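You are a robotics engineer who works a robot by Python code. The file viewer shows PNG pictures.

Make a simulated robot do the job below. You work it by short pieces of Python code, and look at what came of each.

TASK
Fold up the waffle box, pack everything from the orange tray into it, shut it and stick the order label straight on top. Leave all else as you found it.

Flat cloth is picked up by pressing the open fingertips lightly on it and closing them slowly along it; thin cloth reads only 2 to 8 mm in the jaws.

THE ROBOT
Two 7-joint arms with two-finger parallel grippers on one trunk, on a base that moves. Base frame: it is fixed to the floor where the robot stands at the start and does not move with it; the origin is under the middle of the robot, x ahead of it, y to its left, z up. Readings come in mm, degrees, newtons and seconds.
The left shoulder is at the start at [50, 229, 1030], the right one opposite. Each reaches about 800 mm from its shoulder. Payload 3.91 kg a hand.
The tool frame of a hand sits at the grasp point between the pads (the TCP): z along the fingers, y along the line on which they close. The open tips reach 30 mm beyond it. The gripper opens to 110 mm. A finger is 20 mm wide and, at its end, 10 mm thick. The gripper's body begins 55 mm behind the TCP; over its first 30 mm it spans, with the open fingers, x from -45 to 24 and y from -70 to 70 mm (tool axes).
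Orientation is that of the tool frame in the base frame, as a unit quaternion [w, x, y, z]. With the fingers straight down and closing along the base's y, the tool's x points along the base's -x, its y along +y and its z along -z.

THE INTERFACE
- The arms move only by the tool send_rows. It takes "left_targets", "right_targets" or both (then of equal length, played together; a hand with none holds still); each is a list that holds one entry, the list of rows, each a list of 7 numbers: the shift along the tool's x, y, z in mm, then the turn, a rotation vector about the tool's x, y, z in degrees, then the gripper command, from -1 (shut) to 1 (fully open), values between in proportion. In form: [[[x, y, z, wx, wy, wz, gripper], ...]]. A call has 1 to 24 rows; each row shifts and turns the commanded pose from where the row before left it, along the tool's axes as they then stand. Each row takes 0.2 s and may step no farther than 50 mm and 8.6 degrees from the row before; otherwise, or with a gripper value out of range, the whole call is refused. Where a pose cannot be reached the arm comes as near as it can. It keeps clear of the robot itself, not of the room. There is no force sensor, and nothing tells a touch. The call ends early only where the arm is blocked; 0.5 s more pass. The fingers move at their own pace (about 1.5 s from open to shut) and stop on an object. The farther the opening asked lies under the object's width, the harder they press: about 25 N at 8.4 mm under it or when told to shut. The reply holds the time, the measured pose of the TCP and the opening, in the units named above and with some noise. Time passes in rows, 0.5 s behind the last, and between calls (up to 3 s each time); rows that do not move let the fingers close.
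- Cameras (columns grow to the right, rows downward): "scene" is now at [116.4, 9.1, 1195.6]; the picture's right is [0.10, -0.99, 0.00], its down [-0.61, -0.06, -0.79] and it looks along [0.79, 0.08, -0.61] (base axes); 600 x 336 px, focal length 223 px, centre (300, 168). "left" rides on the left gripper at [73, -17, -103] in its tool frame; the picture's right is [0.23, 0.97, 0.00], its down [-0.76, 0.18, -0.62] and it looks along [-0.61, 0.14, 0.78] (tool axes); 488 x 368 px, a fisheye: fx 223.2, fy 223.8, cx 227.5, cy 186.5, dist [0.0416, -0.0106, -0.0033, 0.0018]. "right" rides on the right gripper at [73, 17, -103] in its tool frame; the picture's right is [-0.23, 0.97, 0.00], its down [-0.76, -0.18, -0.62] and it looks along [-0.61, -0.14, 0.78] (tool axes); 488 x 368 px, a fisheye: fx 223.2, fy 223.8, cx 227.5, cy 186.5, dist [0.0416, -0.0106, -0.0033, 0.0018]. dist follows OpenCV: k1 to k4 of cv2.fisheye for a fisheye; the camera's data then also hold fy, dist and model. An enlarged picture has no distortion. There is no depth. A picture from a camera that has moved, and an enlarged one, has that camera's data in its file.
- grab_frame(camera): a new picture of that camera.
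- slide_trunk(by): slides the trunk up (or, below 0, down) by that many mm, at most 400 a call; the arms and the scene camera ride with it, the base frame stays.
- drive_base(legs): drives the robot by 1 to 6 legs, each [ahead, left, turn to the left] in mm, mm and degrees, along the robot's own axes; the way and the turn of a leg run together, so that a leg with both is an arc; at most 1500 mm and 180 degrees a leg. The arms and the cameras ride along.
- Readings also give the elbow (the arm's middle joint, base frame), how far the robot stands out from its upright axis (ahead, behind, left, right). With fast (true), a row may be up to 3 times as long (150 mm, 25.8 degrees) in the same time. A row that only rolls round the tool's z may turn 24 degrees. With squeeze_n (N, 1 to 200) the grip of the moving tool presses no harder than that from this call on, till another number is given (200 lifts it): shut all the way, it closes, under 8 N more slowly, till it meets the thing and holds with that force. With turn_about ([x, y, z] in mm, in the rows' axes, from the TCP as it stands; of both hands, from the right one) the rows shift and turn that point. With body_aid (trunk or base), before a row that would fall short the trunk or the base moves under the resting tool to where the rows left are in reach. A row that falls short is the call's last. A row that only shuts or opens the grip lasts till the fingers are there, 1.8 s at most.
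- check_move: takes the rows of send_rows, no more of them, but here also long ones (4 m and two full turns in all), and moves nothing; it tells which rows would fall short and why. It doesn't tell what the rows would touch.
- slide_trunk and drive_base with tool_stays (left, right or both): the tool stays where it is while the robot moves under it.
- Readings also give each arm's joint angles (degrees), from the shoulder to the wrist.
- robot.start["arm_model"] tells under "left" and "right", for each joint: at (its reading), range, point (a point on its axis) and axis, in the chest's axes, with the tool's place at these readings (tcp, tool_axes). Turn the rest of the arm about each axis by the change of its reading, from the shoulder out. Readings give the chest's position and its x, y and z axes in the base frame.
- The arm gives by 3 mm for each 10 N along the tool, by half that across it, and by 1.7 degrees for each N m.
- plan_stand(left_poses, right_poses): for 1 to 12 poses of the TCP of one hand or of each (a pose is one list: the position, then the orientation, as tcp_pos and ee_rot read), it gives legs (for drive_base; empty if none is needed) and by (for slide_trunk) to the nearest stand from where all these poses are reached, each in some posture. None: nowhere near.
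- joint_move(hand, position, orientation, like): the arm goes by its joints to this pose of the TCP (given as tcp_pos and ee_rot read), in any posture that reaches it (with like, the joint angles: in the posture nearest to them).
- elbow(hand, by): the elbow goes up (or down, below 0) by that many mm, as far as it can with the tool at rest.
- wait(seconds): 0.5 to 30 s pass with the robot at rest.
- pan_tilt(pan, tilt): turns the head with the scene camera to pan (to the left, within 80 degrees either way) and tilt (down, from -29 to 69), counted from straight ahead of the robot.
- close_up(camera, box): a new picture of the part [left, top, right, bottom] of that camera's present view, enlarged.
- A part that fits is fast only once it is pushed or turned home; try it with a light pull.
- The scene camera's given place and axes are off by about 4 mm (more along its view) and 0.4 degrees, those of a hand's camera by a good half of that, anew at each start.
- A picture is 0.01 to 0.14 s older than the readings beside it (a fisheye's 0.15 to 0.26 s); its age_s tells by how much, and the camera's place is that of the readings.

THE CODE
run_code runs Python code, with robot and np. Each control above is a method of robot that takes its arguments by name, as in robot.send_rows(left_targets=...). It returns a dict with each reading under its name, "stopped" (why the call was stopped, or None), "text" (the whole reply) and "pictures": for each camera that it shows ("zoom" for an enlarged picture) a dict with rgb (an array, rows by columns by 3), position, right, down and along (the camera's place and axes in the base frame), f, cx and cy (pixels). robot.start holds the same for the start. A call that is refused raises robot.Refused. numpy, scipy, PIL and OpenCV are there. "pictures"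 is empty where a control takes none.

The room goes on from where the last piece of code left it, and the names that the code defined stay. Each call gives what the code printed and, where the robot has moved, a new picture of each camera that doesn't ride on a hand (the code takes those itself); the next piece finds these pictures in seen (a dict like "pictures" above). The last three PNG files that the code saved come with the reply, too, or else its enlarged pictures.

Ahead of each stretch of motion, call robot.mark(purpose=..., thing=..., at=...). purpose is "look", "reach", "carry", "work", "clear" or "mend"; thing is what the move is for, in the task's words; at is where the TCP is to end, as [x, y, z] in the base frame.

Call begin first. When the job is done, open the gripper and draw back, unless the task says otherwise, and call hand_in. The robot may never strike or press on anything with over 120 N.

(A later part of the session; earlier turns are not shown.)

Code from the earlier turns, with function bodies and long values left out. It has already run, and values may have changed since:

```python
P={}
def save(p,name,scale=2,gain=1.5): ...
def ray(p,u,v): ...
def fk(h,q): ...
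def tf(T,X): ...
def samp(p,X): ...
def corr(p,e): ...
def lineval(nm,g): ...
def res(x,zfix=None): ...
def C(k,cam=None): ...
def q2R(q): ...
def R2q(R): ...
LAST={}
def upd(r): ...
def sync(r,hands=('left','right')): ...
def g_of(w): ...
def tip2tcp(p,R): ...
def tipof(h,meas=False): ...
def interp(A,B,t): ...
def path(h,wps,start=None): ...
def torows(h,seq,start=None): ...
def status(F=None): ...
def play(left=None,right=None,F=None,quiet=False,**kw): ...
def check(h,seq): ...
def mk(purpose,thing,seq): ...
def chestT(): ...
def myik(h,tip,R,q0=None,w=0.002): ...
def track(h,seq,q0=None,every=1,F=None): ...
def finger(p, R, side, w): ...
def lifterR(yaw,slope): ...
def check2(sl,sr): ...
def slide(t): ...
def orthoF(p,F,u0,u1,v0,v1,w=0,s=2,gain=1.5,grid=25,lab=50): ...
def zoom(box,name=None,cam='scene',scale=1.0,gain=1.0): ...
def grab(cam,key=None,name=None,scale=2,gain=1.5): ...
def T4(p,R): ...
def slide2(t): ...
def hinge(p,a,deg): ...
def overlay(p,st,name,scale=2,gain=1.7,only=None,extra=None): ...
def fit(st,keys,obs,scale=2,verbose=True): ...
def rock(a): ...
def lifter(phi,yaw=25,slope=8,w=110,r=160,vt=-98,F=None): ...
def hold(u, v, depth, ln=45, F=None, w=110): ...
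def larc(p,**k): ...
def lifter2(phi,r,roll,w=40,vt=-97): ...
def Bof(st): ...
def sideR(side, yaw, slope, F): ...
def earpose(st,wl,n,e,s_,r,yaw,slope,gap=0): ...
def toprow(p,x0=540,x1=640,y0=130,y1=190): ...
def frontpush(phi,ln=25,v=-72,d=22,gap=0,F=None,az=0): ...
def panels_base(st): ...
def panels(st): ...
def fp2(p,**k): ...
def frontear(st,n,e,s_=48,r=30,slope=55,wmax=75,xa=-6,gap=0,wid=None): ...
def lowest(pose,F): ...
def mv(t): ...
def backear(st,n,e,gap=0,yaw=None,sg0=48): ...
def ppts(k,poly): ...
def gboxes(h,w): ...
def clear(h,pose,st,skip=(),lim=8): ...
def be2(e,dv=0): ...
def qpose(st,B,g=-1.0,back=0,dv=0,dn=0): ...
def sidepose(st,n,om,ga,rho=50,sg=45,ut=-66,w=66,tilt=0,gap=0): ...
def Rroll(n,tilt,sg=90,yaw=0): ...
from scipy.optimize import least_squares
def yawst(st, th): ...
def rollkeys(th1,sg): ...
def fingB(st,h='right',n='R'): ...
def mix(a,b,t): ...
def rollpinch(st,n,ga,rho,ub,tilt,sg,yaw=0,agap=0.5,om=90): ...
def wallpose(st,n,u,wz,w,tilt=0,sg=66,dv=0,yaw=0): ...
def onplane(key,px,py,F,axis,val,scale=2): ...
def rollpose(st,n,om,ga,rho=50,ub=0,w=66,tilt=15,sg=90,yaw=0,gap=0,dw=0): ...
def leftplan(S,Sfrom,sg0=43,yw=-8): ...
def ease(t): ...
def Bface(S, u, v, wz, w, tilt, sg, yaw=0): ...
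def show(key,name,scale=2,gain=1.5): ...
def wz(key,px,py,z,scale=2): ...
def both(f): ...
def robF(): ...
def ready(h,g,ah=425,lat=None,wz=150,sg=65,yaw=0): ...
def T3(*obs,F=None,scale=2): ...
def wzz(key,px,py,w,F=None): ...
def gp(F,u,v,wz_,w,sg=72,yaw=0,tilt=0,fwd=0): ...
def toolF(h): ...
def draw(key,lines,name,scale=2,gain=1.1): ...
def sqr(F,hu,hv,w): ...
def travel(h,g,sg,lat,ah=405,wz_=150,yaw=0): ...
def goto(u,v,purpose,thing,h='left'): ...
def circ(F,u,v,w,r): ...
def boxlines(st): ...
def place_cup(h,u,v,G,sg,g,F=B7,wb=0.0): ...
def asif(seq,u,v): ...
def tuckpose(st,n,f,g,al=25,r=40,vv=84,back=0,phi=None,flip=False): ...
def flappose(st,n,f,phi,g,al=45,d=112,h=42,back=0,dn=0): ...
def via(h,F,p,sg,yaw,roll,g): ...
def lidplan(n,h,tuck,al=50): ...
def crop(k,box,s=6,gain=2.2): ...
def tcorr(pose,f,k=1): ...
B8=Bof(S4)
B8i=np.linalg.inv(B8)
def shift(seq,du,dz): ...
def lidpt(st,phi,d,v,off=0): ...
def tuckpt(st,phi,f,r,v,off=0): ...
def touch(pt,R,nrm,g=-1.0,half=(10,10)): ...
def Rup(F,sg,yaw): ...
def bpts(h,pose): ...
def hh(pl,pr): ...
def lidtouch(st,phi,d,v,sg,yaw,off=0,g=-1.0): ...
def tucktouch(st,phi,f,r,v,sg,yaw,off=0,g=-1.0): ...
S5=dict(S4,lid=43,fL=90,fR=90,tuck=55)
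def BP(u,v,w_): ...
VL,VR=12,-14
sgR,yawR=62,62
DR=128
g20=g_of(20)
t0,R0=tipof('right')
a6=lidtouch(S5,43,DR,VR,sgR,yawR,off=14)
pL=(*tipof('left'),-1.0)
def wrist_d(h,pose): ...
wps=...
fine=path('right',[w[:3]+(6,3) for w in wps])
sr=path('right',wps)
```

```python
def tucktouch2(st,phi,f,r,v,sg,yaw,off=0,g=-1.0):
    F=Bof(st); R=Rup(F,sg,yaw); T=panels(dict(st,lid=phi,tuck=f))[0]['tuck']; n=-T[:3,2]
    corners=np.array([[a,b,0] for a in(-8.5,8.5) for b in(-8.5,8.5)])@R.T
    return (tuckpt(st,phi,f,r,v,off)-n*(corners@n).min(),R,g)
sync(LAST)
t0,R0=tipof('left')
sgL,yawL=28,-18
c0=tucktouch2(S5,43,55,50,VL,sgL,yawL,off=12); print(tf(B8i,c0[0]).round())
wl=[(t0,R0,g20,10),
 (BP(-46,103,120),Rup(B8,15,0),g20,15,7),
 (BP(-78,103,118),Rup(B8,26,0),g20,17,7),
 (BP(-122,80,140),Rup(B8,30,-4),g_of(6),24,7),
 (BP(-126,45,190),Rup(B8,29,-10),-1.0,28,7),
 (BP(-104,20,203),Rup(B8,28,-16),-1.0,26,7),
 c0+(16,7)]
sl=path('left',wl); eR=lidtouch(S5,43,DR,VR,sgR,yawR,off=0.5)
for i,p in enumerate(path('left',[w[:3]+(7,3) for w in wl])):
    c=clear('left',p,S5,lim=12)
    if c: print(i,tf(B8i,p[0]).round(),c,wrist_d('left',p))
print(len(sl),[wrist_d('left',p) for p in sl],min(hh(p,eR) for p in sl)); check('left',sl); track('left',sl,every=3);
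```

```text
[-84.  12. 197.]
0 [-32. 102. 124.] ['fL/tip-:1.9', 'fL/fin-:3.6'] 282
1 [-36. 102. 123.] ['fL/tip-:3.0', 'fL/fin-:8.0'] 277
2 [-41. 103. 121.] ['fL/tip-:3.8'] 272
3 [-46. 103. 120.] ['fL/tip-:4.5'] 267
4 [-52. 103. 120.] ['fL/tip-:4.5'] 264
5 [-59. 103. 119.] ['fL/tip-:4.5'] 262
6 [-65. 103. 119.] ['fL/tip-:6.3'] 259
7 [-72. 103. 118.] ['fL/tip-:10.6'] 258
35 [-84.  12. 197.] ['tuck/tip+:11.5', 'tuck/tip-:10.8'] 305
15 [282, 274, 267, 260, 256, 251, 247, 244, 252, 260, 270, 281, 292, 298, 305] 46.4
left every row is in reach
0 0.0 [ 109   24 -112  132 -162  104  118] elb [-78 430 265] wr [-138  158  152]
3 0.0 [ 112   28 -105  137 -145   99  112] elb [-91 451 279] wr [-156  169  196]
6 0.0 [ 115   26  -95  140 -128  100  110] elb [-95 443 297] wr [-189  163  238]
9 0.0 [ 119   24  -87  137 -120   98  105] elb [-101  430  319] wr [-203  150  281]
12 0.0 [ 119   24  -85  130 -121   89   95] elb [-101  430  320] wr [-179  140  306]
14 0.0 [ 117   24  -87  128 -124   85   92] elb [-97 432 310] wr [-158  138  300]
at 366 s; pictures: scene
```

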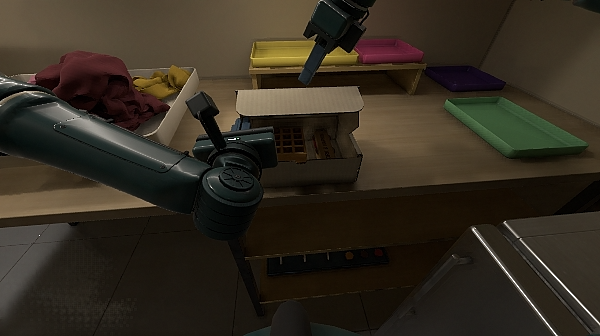

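```python
for i in range(3): wl[i]=(wl[i][0]+B8[:3,1]*(1 if i else 0),wl[i][1],g_of(24))+wl[i][3:]
sl=path('left',wl)
sr=path('right',[eR+(8,)])
mk('reach','waffle box lid top',sr); play(None,sr,quiet=True)
mk('clear','waffle box lid left flap',sl[:1]); play(sl[:1],None,quiet=True)
mk('reach','waffle box lid tuck',sl)
ok=play(sl[1:]+[sl[-1]],None,F=B8)
grab('left','l212'); grab('right','r212')
P['z212']=zoom([215,60,385,200],None,'scene')
overlay('z212',S5,'a.png'); overlay('l212',S5,'b.png',gain=1.4); overlay('r212',S5,'c.png',gain=1.2)
```

```text
left tip [-82.   12.7 194.7] meas-cmd [ 2.2  0.7 -2.3] rot [0.2 0.5 0. ] w 0.0 q [ 120   25  -90  128 -122   82   93] elb [ 350   -2 1178]
right tip [ -0.9 -13.8 172.7] meas-cmd [-0.5  0.2  0.7] rot [ 0.3 -0.2  0.3] w 0.1 q [ 122   29 -102   84  -58   68  -10] elb [ 370 -706 1176]
at 371 s; pictures: scene, a.png, b.png, c.png
```

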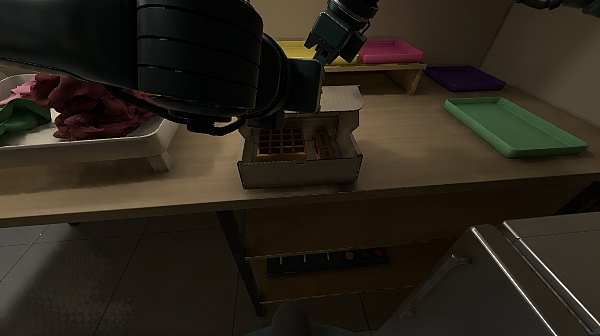

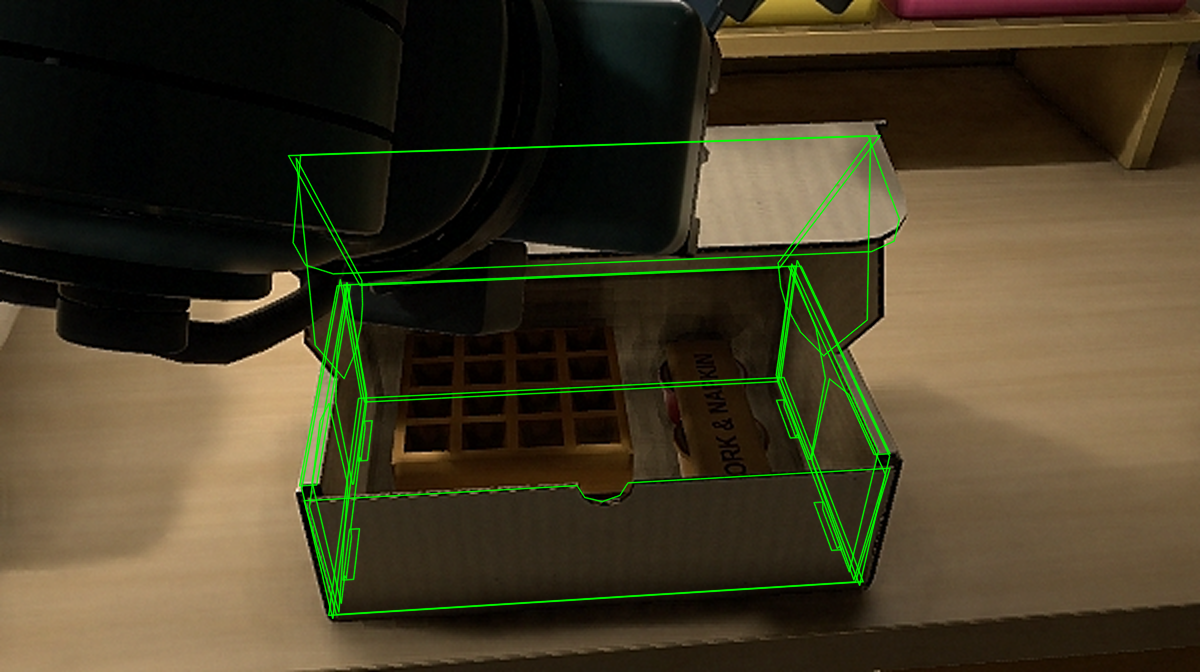

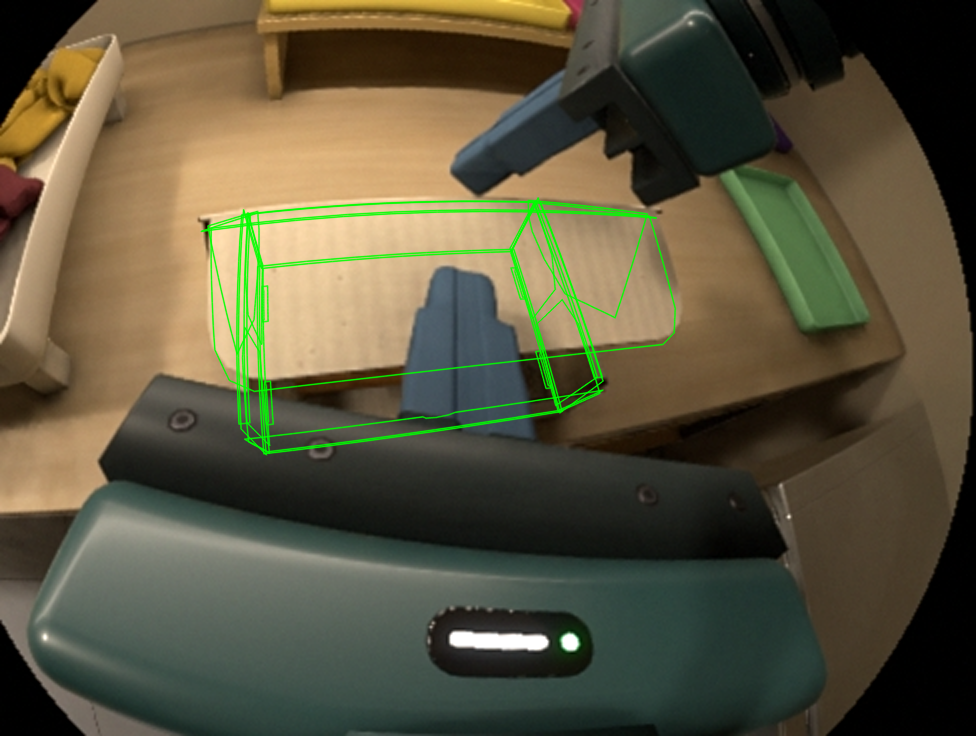

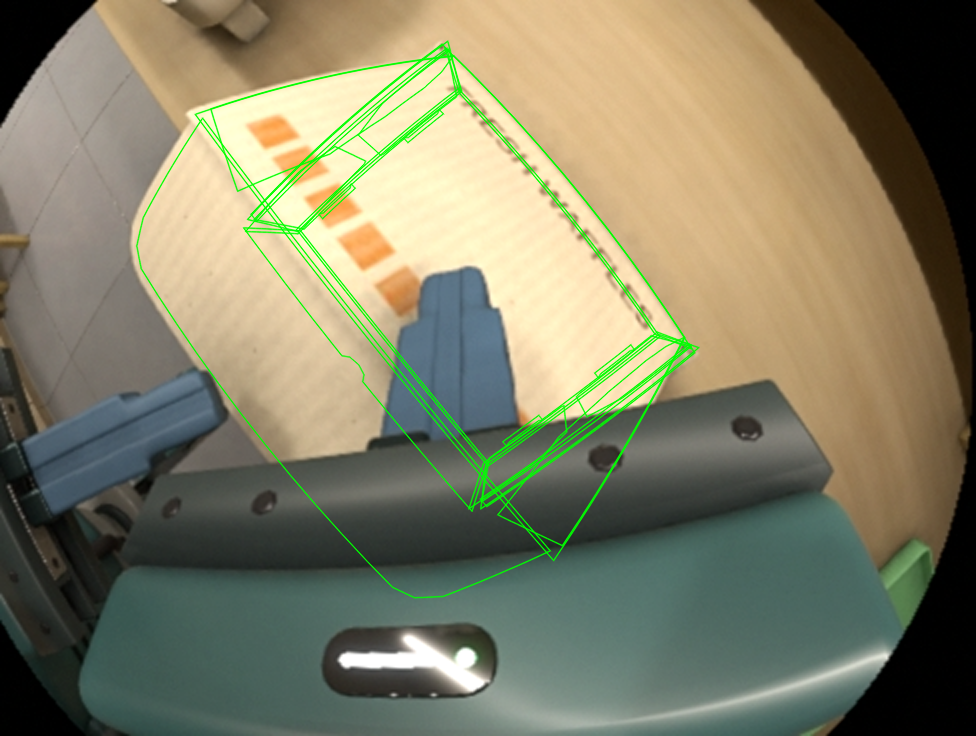

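```python
PR=np.array([(42.5,55,50),(46,70,50),(50,84,49),(55,96,48),(60,104,47),(64,107,45),(67,107,42),(70,105,37)])
def cl(ph,offL=-2,offR=-3.5,st=None):
    st=st or S5
    f=np.interp(ph,PR[:,0],PR[:,1]); r=np.interp(ph,PR[:,0],PR[:,2])
    return tucktouch2(st,ph,f,r,VL,sgL,yawL,off=offL),lidtouch(st,ph,DR,VR,sgR,yawR,off=offR),f
phs=[42.5,44,46,48,50,52.5,55,57,59]
A=[cl(p) for p in phs]
sl=[a[0] for a in A]; sr=[a[1] for a in A]
for a,p in zip(A,phs): print(p,round(a[2]),tf(B8i,a[0][0]).round(),tf(B8i,a[1][0]).round(),hh(a[0],a[1]))
if check2(sl,sr):
    mk('work','waffle box lid and tuck',sl)
    ok=play(sl+[sl[-1]],sr+[sr[-1]],F=B8)
    st=dict(S5,lid=59,tuck=A[-1][2])
    grab('left','l213'); grab('right','r213')
    P['z213']=zoom([215,80,385,200],None,'scene')
    overlay('z213',st,'a.png'); overlay('l213',st,'b.png',gain=1.4); overlay('r213',st,'c.png',gain=1.2)
```

```text
42.5 55 [-81.  12. 185.] [ -2. -14. 170.] 50.3
44 61 [-83.  12. 174.] [ -5. -14. 168.] 55.4
46 70 [-84.  12. 161.] [ -8. -14. 165.] 59.1
48 77 [-84.  12. 149.] [-12. -14. 161.] 58.8
50 84 [-82.  12. 138.] [-15. -14. 158.] 55.7
52.5 90 [-80.  12. 127.] [-19. -14. 153.] 51.4
55 96 [-77.  12. 118.] [-23. -14. 149.] 47.1
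57 99 [-76.  12. 111.] [-25. -14. 145.] 45.3
59 102 [-76.  12. 106.] [-28. -14. 141.] 43.8
every row is in reach
left tip [-74.7  11.5 104.9] meas-cmd [ 0.9 -0.5 -0.8] rot [ 0.2  0.4 -0.1] w 0.0 q [ 111   23 -101  131 -140   82  102] elb [ 375  -16 1136]
right tip [-28.2 -14.7 140.5] meas-cmd [-0.2 -0.7 -0.5] rot [ 0.3 -0.2  0.3] w 0.1 q [ 121   33 -104   95  -62   63   -5] elb [ 364 -723 1172]
at 374 s; pictures: scene, a.png, b.png, c.png
```

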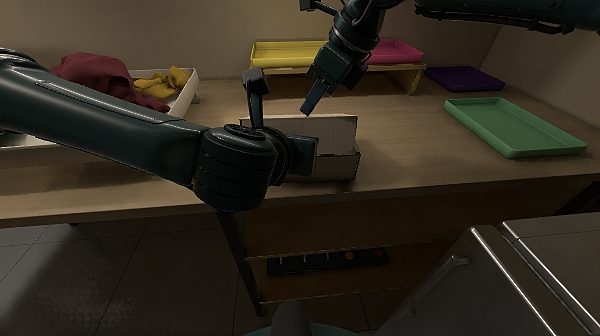

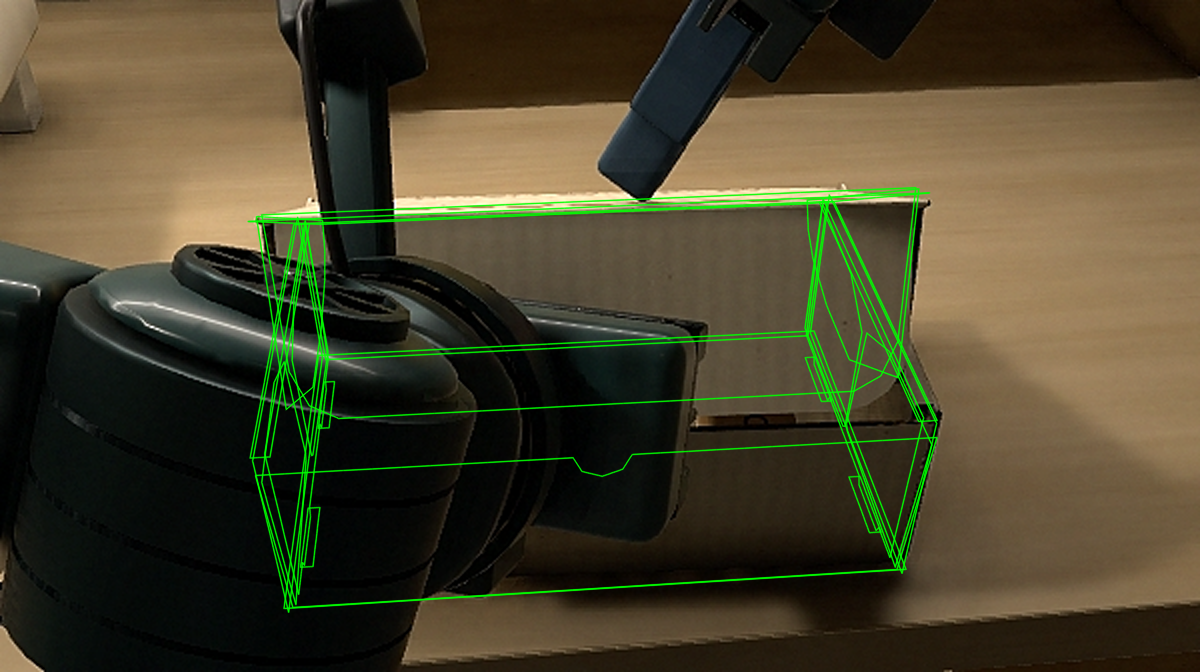

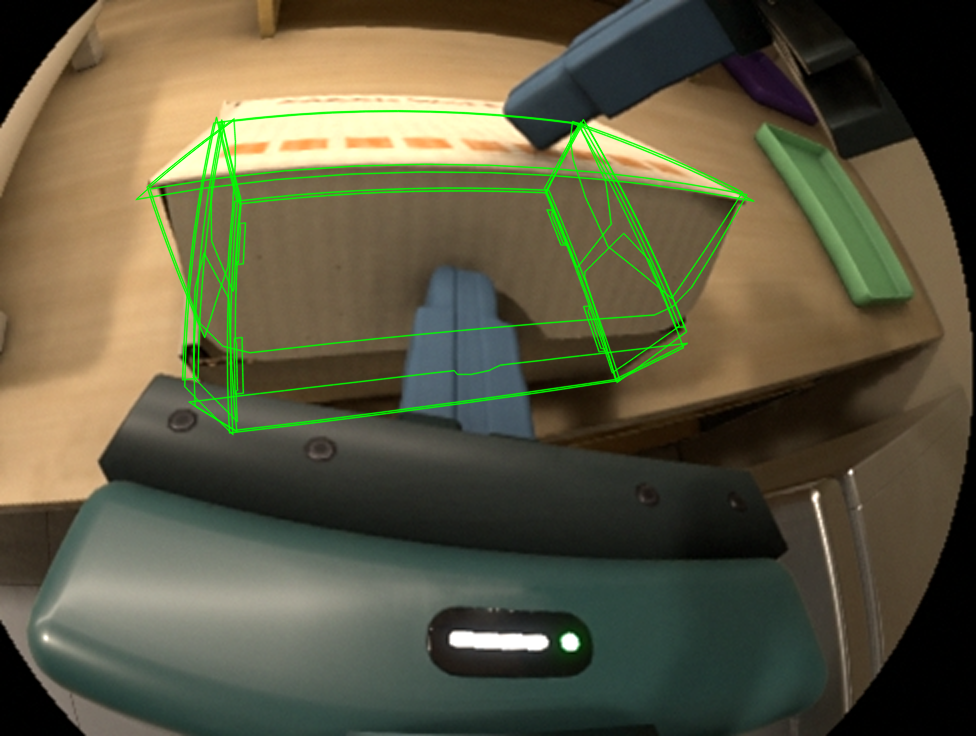

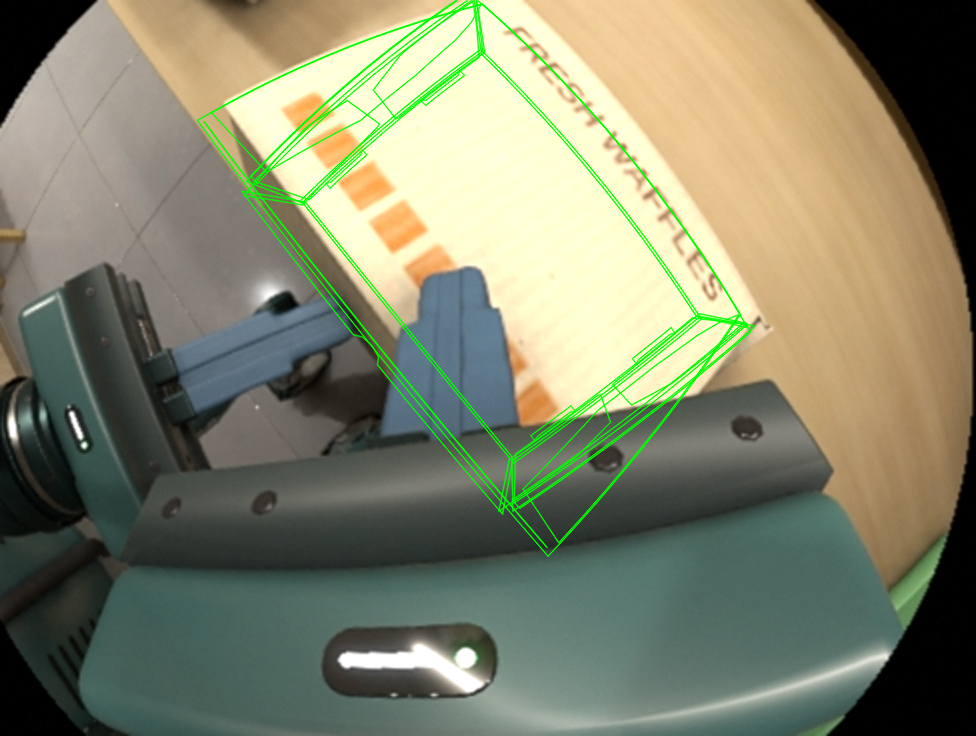

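```python
P['zl213']=zoom([60,30,230,200],None,'left'); P['zl213b']=zoom([230,30,400,200],None,'left'); P['z213b']=zoom([300,100,380,190],None,'scene')
save(P['zl213'],'a.png',2,1.6); save(P['zl213b'],'b.png',2,1.6); save(P['z213b'],'c.png',2,2.4)
```

```text
at 374 s; pictures: a.png, b.png, c.png
```

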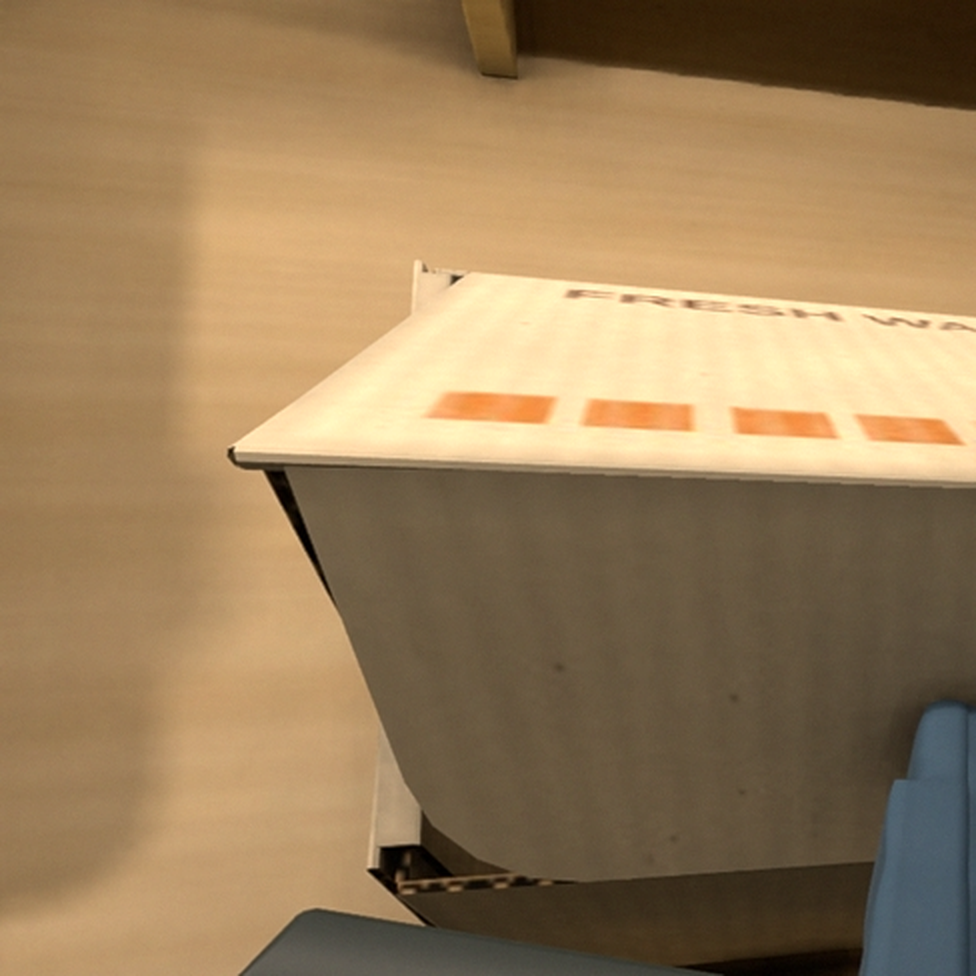

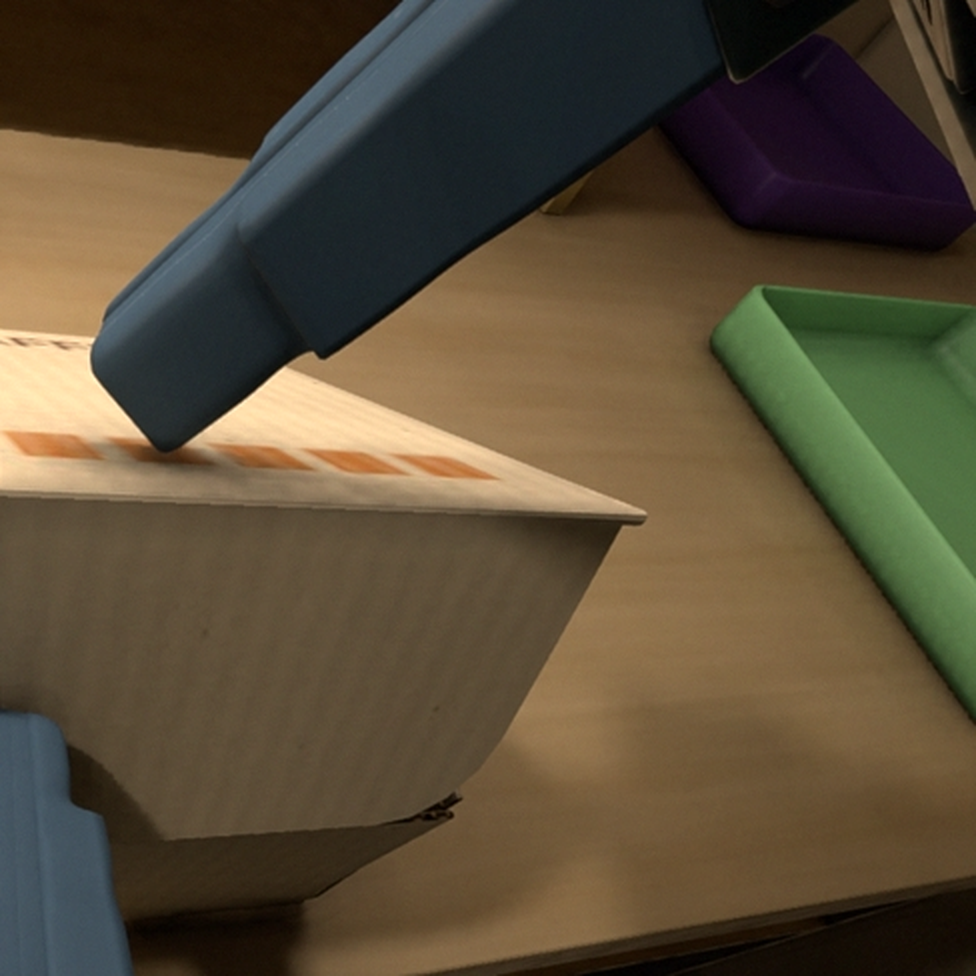

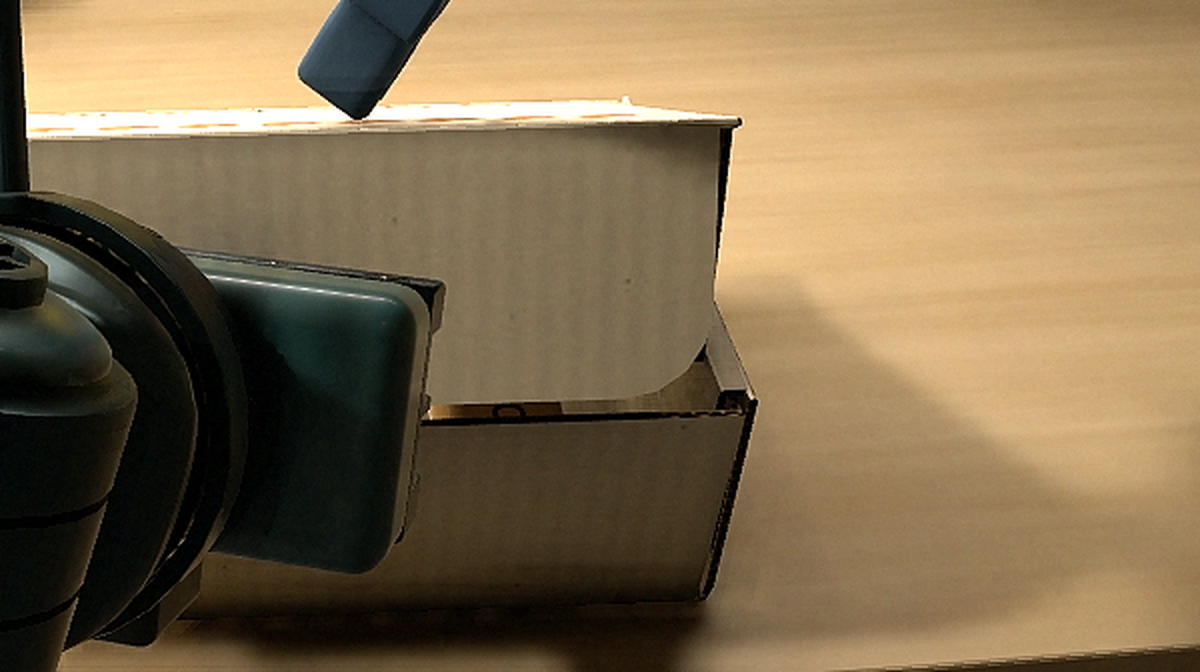

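```python
def fit2(st,keys,obs,lines=(),scale=2,prior=0.003):
    cs=[C(o[0]) for o in obs]; cl_=[C(o[0]) for o in lines]
    def f(x):
        s2=dict(st); s2.update(zip(keys,x)); T,_=panels(s2); out=[]
        for c,(k,pn,pt,px) in zip(cs,obs):
            o,d=ray(c,px[0]/scale,px[1]/scale); X=tf(T[pn],(*pt,0) if len(pt)==2 else pt)-o; out+=list(X-d*(X@d))
        for c,(k,pn,a,b,px) in zip(cl_,lines):
            o,d=ray(c,px[0]/scale,px[1]/scale); A=tf(T[pn],a); Bq=tf(T[pn],b); n=np.cross(Bq-A,d); out.append((A-o)@n/np.linalg.norm(n))
        return np.r_[out,prior*(x-x0)]
    x0=np.array([st.get(k,0.0) for k in keys],float); r=least_squares(f,x0); s2=dict(st); s2.update({k:round(float(v),1) for k,v in zip(keys,r.x)})
    n=3*len(obs); print({k:s2[k] for k in keys},'res',np.linalg.norm(r.fun[:n].reshape(-1,3),axis=1).round(1),r.fun[n:n+len(lines)].round(1))
    return s2
obs=[('zl213','lid',(313,107.5,-1.5),(232,458)),('zl213','lid',(155,107,-3),(470,273)),('zl213','F',(-154,115,-1.5),(400,887)),('zl213','oL',(82,192,-2),(416,262)),('zl213','oL',(-82,192,-2),(370,866)),
('zl213b','lid',(313,-107.5,-1.5),(643,517)),('zl213b','F',(-154,-115,-1.5),(452,816)),('zl213b','base',(-83,-119,-2),(312,898)),
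('z213b','lid',(313,-107.5,-1.5),(741,122)),('z213b','F',(-154,-115,-1.5),(742,412)),('z213b','base',(-83,-119,-2),(707,599)),('z213b','oR',(82,-192,-2),(626,98)),
('r213','lid',(313,107.5,-1.5),(226,103)),('r213','oR',(82,-192,-2),(772,327))]
e=((381,-80,-3),(381,80,-3))
lines=[('zl213','tuck',*e,(580,882)),('zl213','tuck',*e,(870,861)),('zl213b','tuck',*e,(165,839)),('zl213b','tuck',*e,(395,823)),('z213b','tuck',*e,(430,405)),('z213b','tuck',*e,(620,399))]
S6=fit2(dict(S5,lid=59,tuck=95,u=122),['u','v','th','F','B','lid','tuck'],obs,lines)
S6b=fit2(dict(S5,lid=59,tuck=95,u=122),['u','v','th','F','B','lid','tuck','pitch','w'],obs,lines)
B9=Bof(S6); B9i=np.linalg.inv(B9); T,O=panels(S6)
print('tuck tip',tf(B9i,tuckpt(S6,S6['lid'],S6['tuck'],68,0)).round(1),'wall top inner',tf(B9i,tf(T['F'],(-154,0,0))).round(1))
for h in('left','right'): print(h,tf(B9i,tipof(h,True)[0]).round(1),clear(h,(*tipof(h,True),-1.0),S6))
print('left tip in tuck',tf(np.linalg.inv(T['tuck']),tipof('left',True)[0])-[313,0,0],'right in lid',tf(np.linalg.inv(T['lid']),tipof('right',True)[0])-[154.2,0,0])
overlay('zl213',S6,'a.png',gain=1.4); overlay('z213b',S6,'b.png',gain=2.2); overlay('r213',S6,'c.png',gain=1.0)
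```

```text
{'u': 121.7, 'v': 59.6, 'th': -2.4, 'F': 85.1, 'B': 92.0, 'lid': 61.2, 'tuck': 90.6} res [1.2 0.5 0.6 1.  1.6 0.8 0.9 2.7 1.  0.5 0.1 0.7 1.1 0.9] [ 0.1  0.1  0.  -0.2  0.  -0.2]
{'u': 121.0, 'v': 59.8, 'th': -2.4, 'F': 85.0, 'B': 91.5, 'lid': 62.1, 'tuck': 90.5, 'pitch': -0.2, 'w': 1.0} res [0.9 0.2 0.6 0.5 1.3 0.6 0.7 2.2 1.  0.3 0.4 0.8 1.3 1.1] [ 0.1  0.1  0.  -0.2  0.  -0.2]
tuck tip [-94.3   0.   82.5] wall top inner [-86.1   0.   71. ]
left [-86.5  12.  104.9] ['tuck/tip+:2.7', 'tuck/tip-:0.6']
right [-39.1 -12.8 140.5] ['lid/tip+:2.0', 'lid/tip-:-1.7', 'tuck/tip-:7.5']
left tip in tuck [44.49 12.05 -5.91] right in lid [136.54 -12.79 -10.11]
at 374 s; pictures: a.png, b.png, c.png
```

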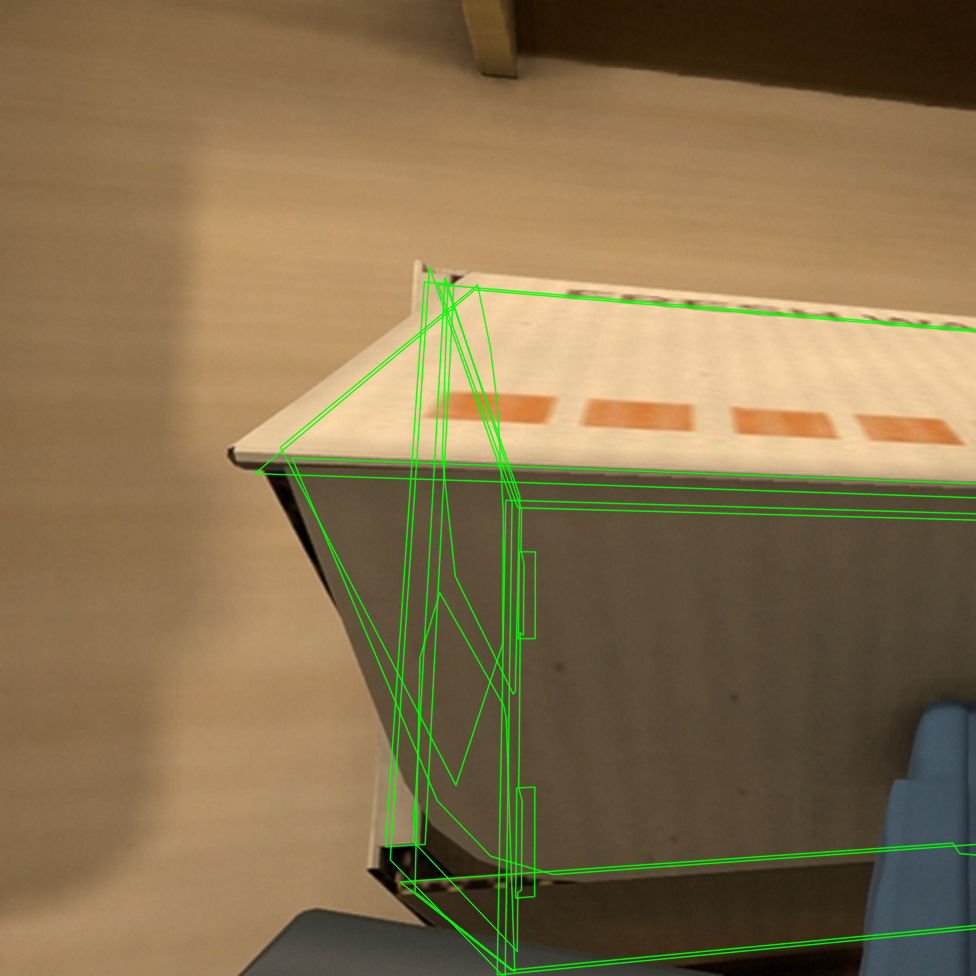

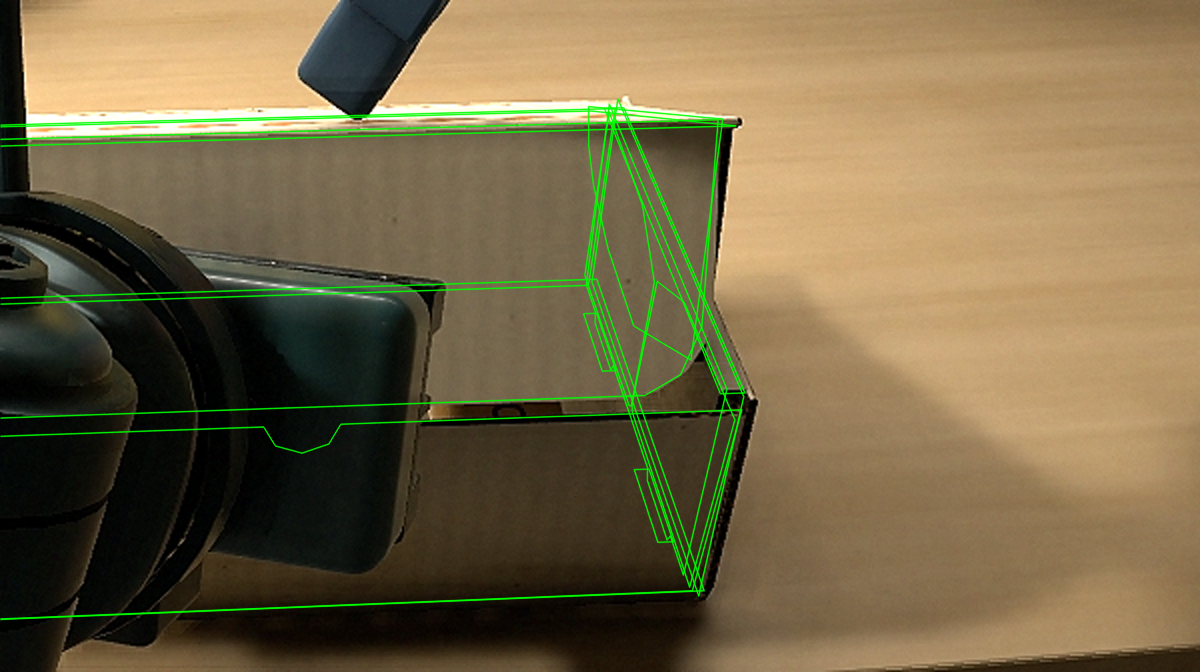

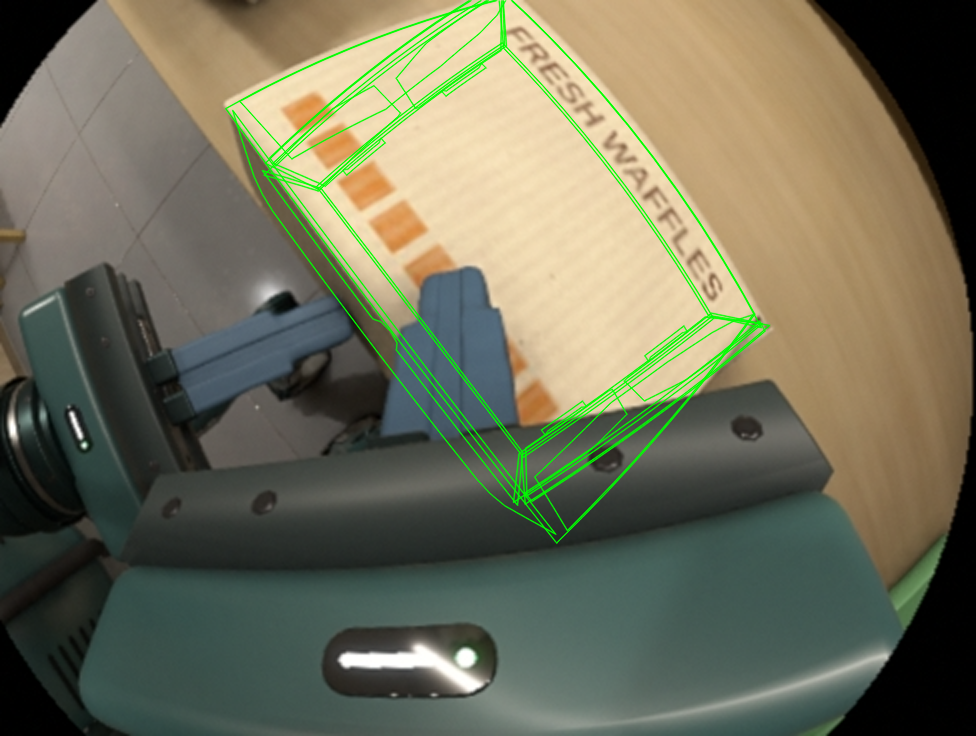

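```python
tl_,Rl_=tipof('left'); tr_,Rr_=tipof('right')
d=B9[:3,:3]@np.array([11.5,0,2.5])
sl=[(tl_+d*k,Rl_,-1.0) for k in(0.33,0.67,1,1)]
mk('work','waffle box lid tuck',sl)
ok=play(sl,None,F=B9)
grab('right','r214')
P['zl214']=zoom([60,30,230,200],None,'left'); P['zl214b']=zoom([230,30,400,200],None,'left'); P['z214b']=zoom([300,100,380,190],None,'scene')
st=dict(S6,tuck=105)
overlay('zl214',st,'a.png',gain=1.5); overlay('zl214b',st,'b.png',gain=1.6); overlay('z214b',st,'c.png',gain=2.2)
```

```text
left tip [-76.2  13.1 105.5] meas-cmd [-0.3  0.7 -2.6] rot [ 0.3  0.8 -0.1] w 0.0 q [ 111   23 -101  130 -139   80  100] elb [ 374  -12 1130]
right tip [-36.9 -12.8 142.5] meas-cmd [ 2.1 -0.7  1.5] rot [ 0.6 -0.6  0.2] w 0.1 q [ 121   33 -104   94  -62   63   -5] elb [ 364 -723 1172]
at 375 s; pictures: scene, a.png, b.png, c.png
```

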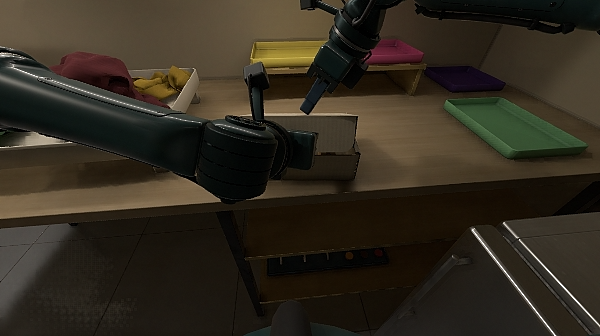

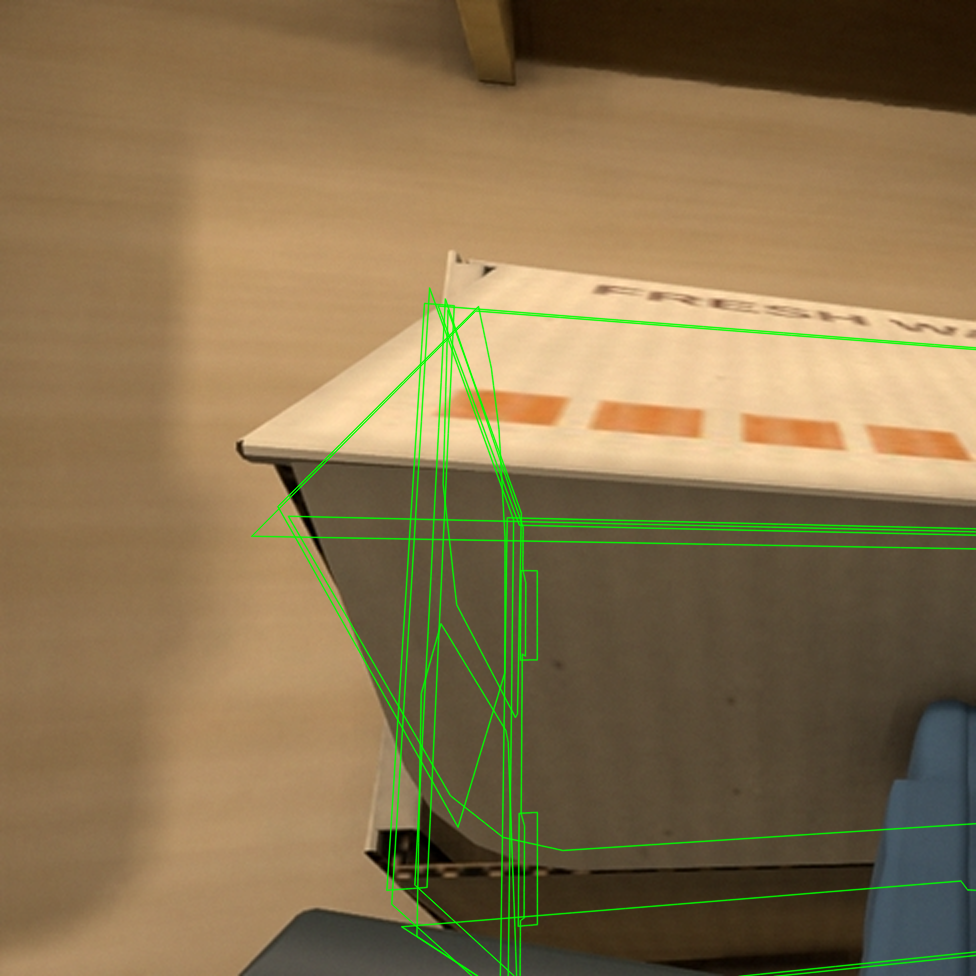

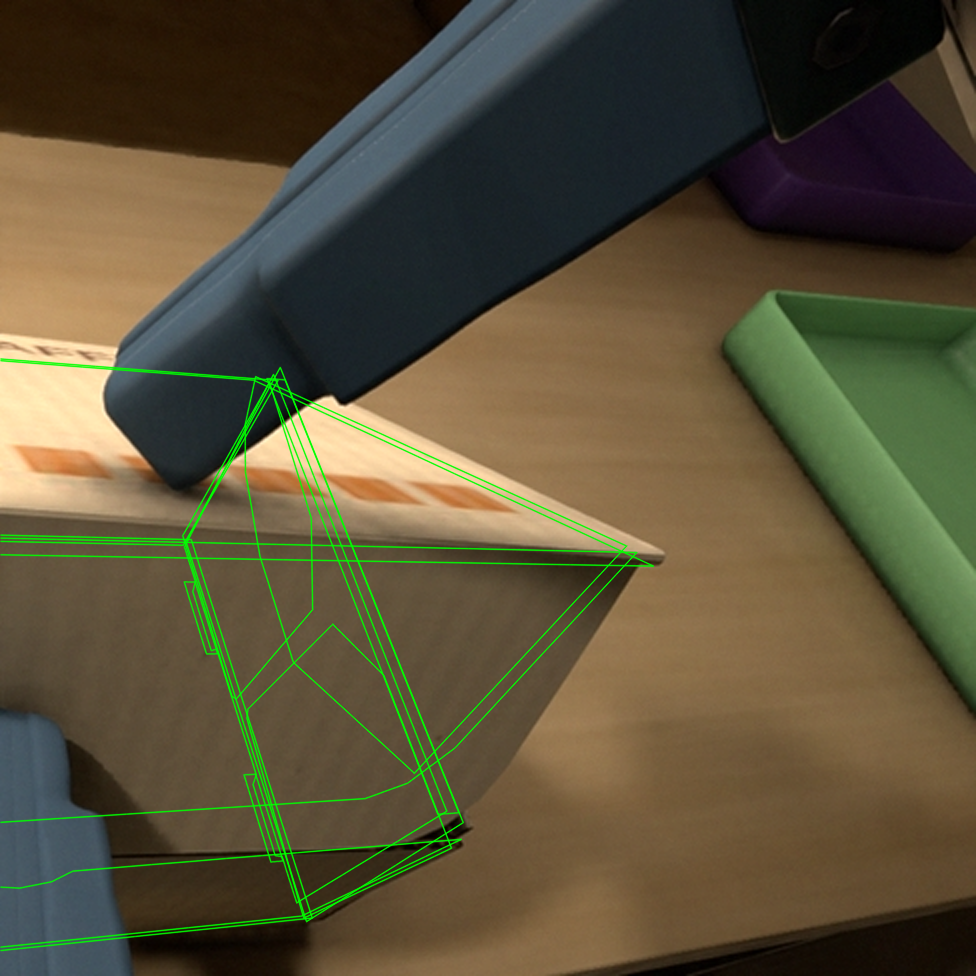

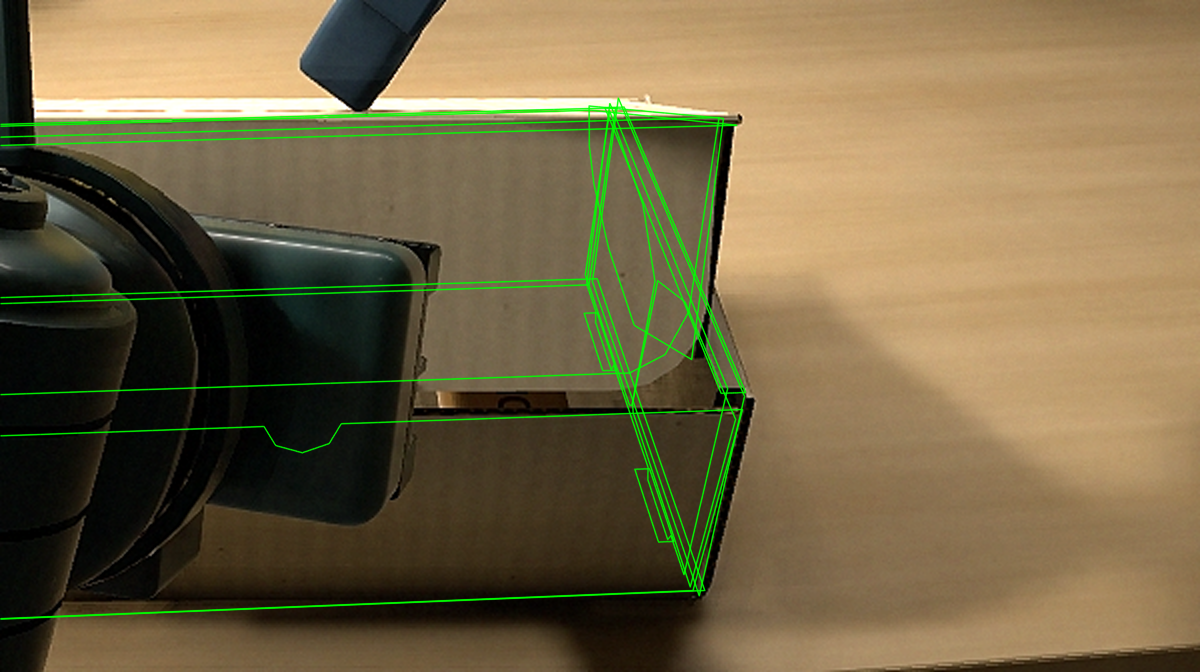

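```python
obs=[('zl214','lid',(313,107.5,-1.5),(240,449)),('zl214','lid',(155,107,-3),(497,263)),('zl214','F',(-154,115,-1.5),(397,873)),('zl214','oL',(82,192,-2),(451,252)),('zl214','oL',(-82,192,-2),(367,852)),
('zl214b','lid',(313,-107.5,-1.5),(661,557)),('zl214b','F',(-154,-115,-1.5),(460,846)),('zl214b','base',(-83,-119,-2),(308,921)),
('z214b','lid',(313,-107.5,-1.5),(741,119)),('z214b','F',(-154,-115,-1.5),(739,412)),('z214b','base',(-83,-119,-2),(703,597)),('z214b','oR',(82,-192,-2),(647,96))]
lines=[('zl214','tuck',*e,(600,870)),('zl214','tuck',*e,(870,861)),('zl214b','tuck',*e,(165,855)),('zl214b','tuck',*e,(395,851)),('z214b','tuck',*e,(440,391)),('z214b','tuck',*e,(620,391))]
S7=fit2(S6,['u','v','th','F','B','lid','tuck'],obs,lines)
S7b=fit2(S6,['u','v','th','F','B','lid','tuck','pitch','w','roll'],obs,lines)
def report(S):
    B=Bof(S); Bi=np.linalg.inv(B); T,O=panels(S)
    print('tuck tip',tf(Bi,tuckpt(S,S['lid'],S['tuck'],68,0)).round(1),'wall top inner',tf(Bi,tf(T['F'],(-154,0,0))).round(1))
    for h in('left','right'): print(h,tf(Bi,tipof(h,True)[0]).round(1),clear(h,(*tipof(h,True),-1.0),S))
    print('left tip in tuck',(tf(np.linalg.inv(T['tuck']),tipof('left',True)[0])-[313,0,0]).round(1),'right in lid',(tf(np.linalg.inv(T['lid']),tipof('right',True)[0])-[154.2,0,0]).round(1))
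report(S7); report(S7b)
overlay('zl214',S7,'a.png',gain=1.4); overlay('z214b',S7,'b.png',gain=2.2); overlay('r214',S7,'c.png',gain=1.0)
```

```text
{'u': 127.7, 'v': 56.6, 'th': -5.3, 'F': 84.9, 'B': 92.6, 'lid': 60.4, 'tuck': 92.4} res [0.7 1.8 0.6 1.  2.  0.4 1.  1.  1.1 0.8 0.5 1. ] [ 0.3  0.6 -0.2 -0.9  0.4  0.3]
{'u': 127.1, 'v': 56.9, 'th': -5.1, 'F': 85.3, 'B': 92.2, 'lid': 61.0, 'tuck': 92.7, 'pitch': 0.2, 'w': 1.4, 'roll': 0.3} res [0.5 0.5 0.6 0.4 1.3 0.6 0.5 1.3 0.5 0.4 0.4 1. ] [ 0.3  0.6 -0.2 -0.9  0.3  0.3]
tuck tip [-93.1   0.   82.1] wall top inner [-86.4   0.   70.9]
left [-83.   11.7 105.5] ['tuck/tip+:0.2', 'tuck/tip-:-1.0']
right [-42.5 -12.3 142.5] ['lid/tip+:2.8', 'lid/tip-:-1.3', 'tuck/tip-:5.4']
left tip in tuck [42.5 11.7 -3.6] right in lid [139.8 -12.3 -10.3]
tuck tip [-92.3   0.   81.4] wall top inner [-85.9  -0.   71. ]
left [-82.   12.3 104.4] ['tuck/tip+:-0.4', 'tuck/tip-:-1.7']
right [-41.4 -11.6 141.3] ['lid/tip+:2.5', 'lid/tip-:-1.0', 'tuck/tip-:6.0']
left tip in tuck [42.8 12.3 -3. ] right in lid [138.7 -11.6  -9.9]
at 375 s; pictures: a.png, b.png, c.png
```

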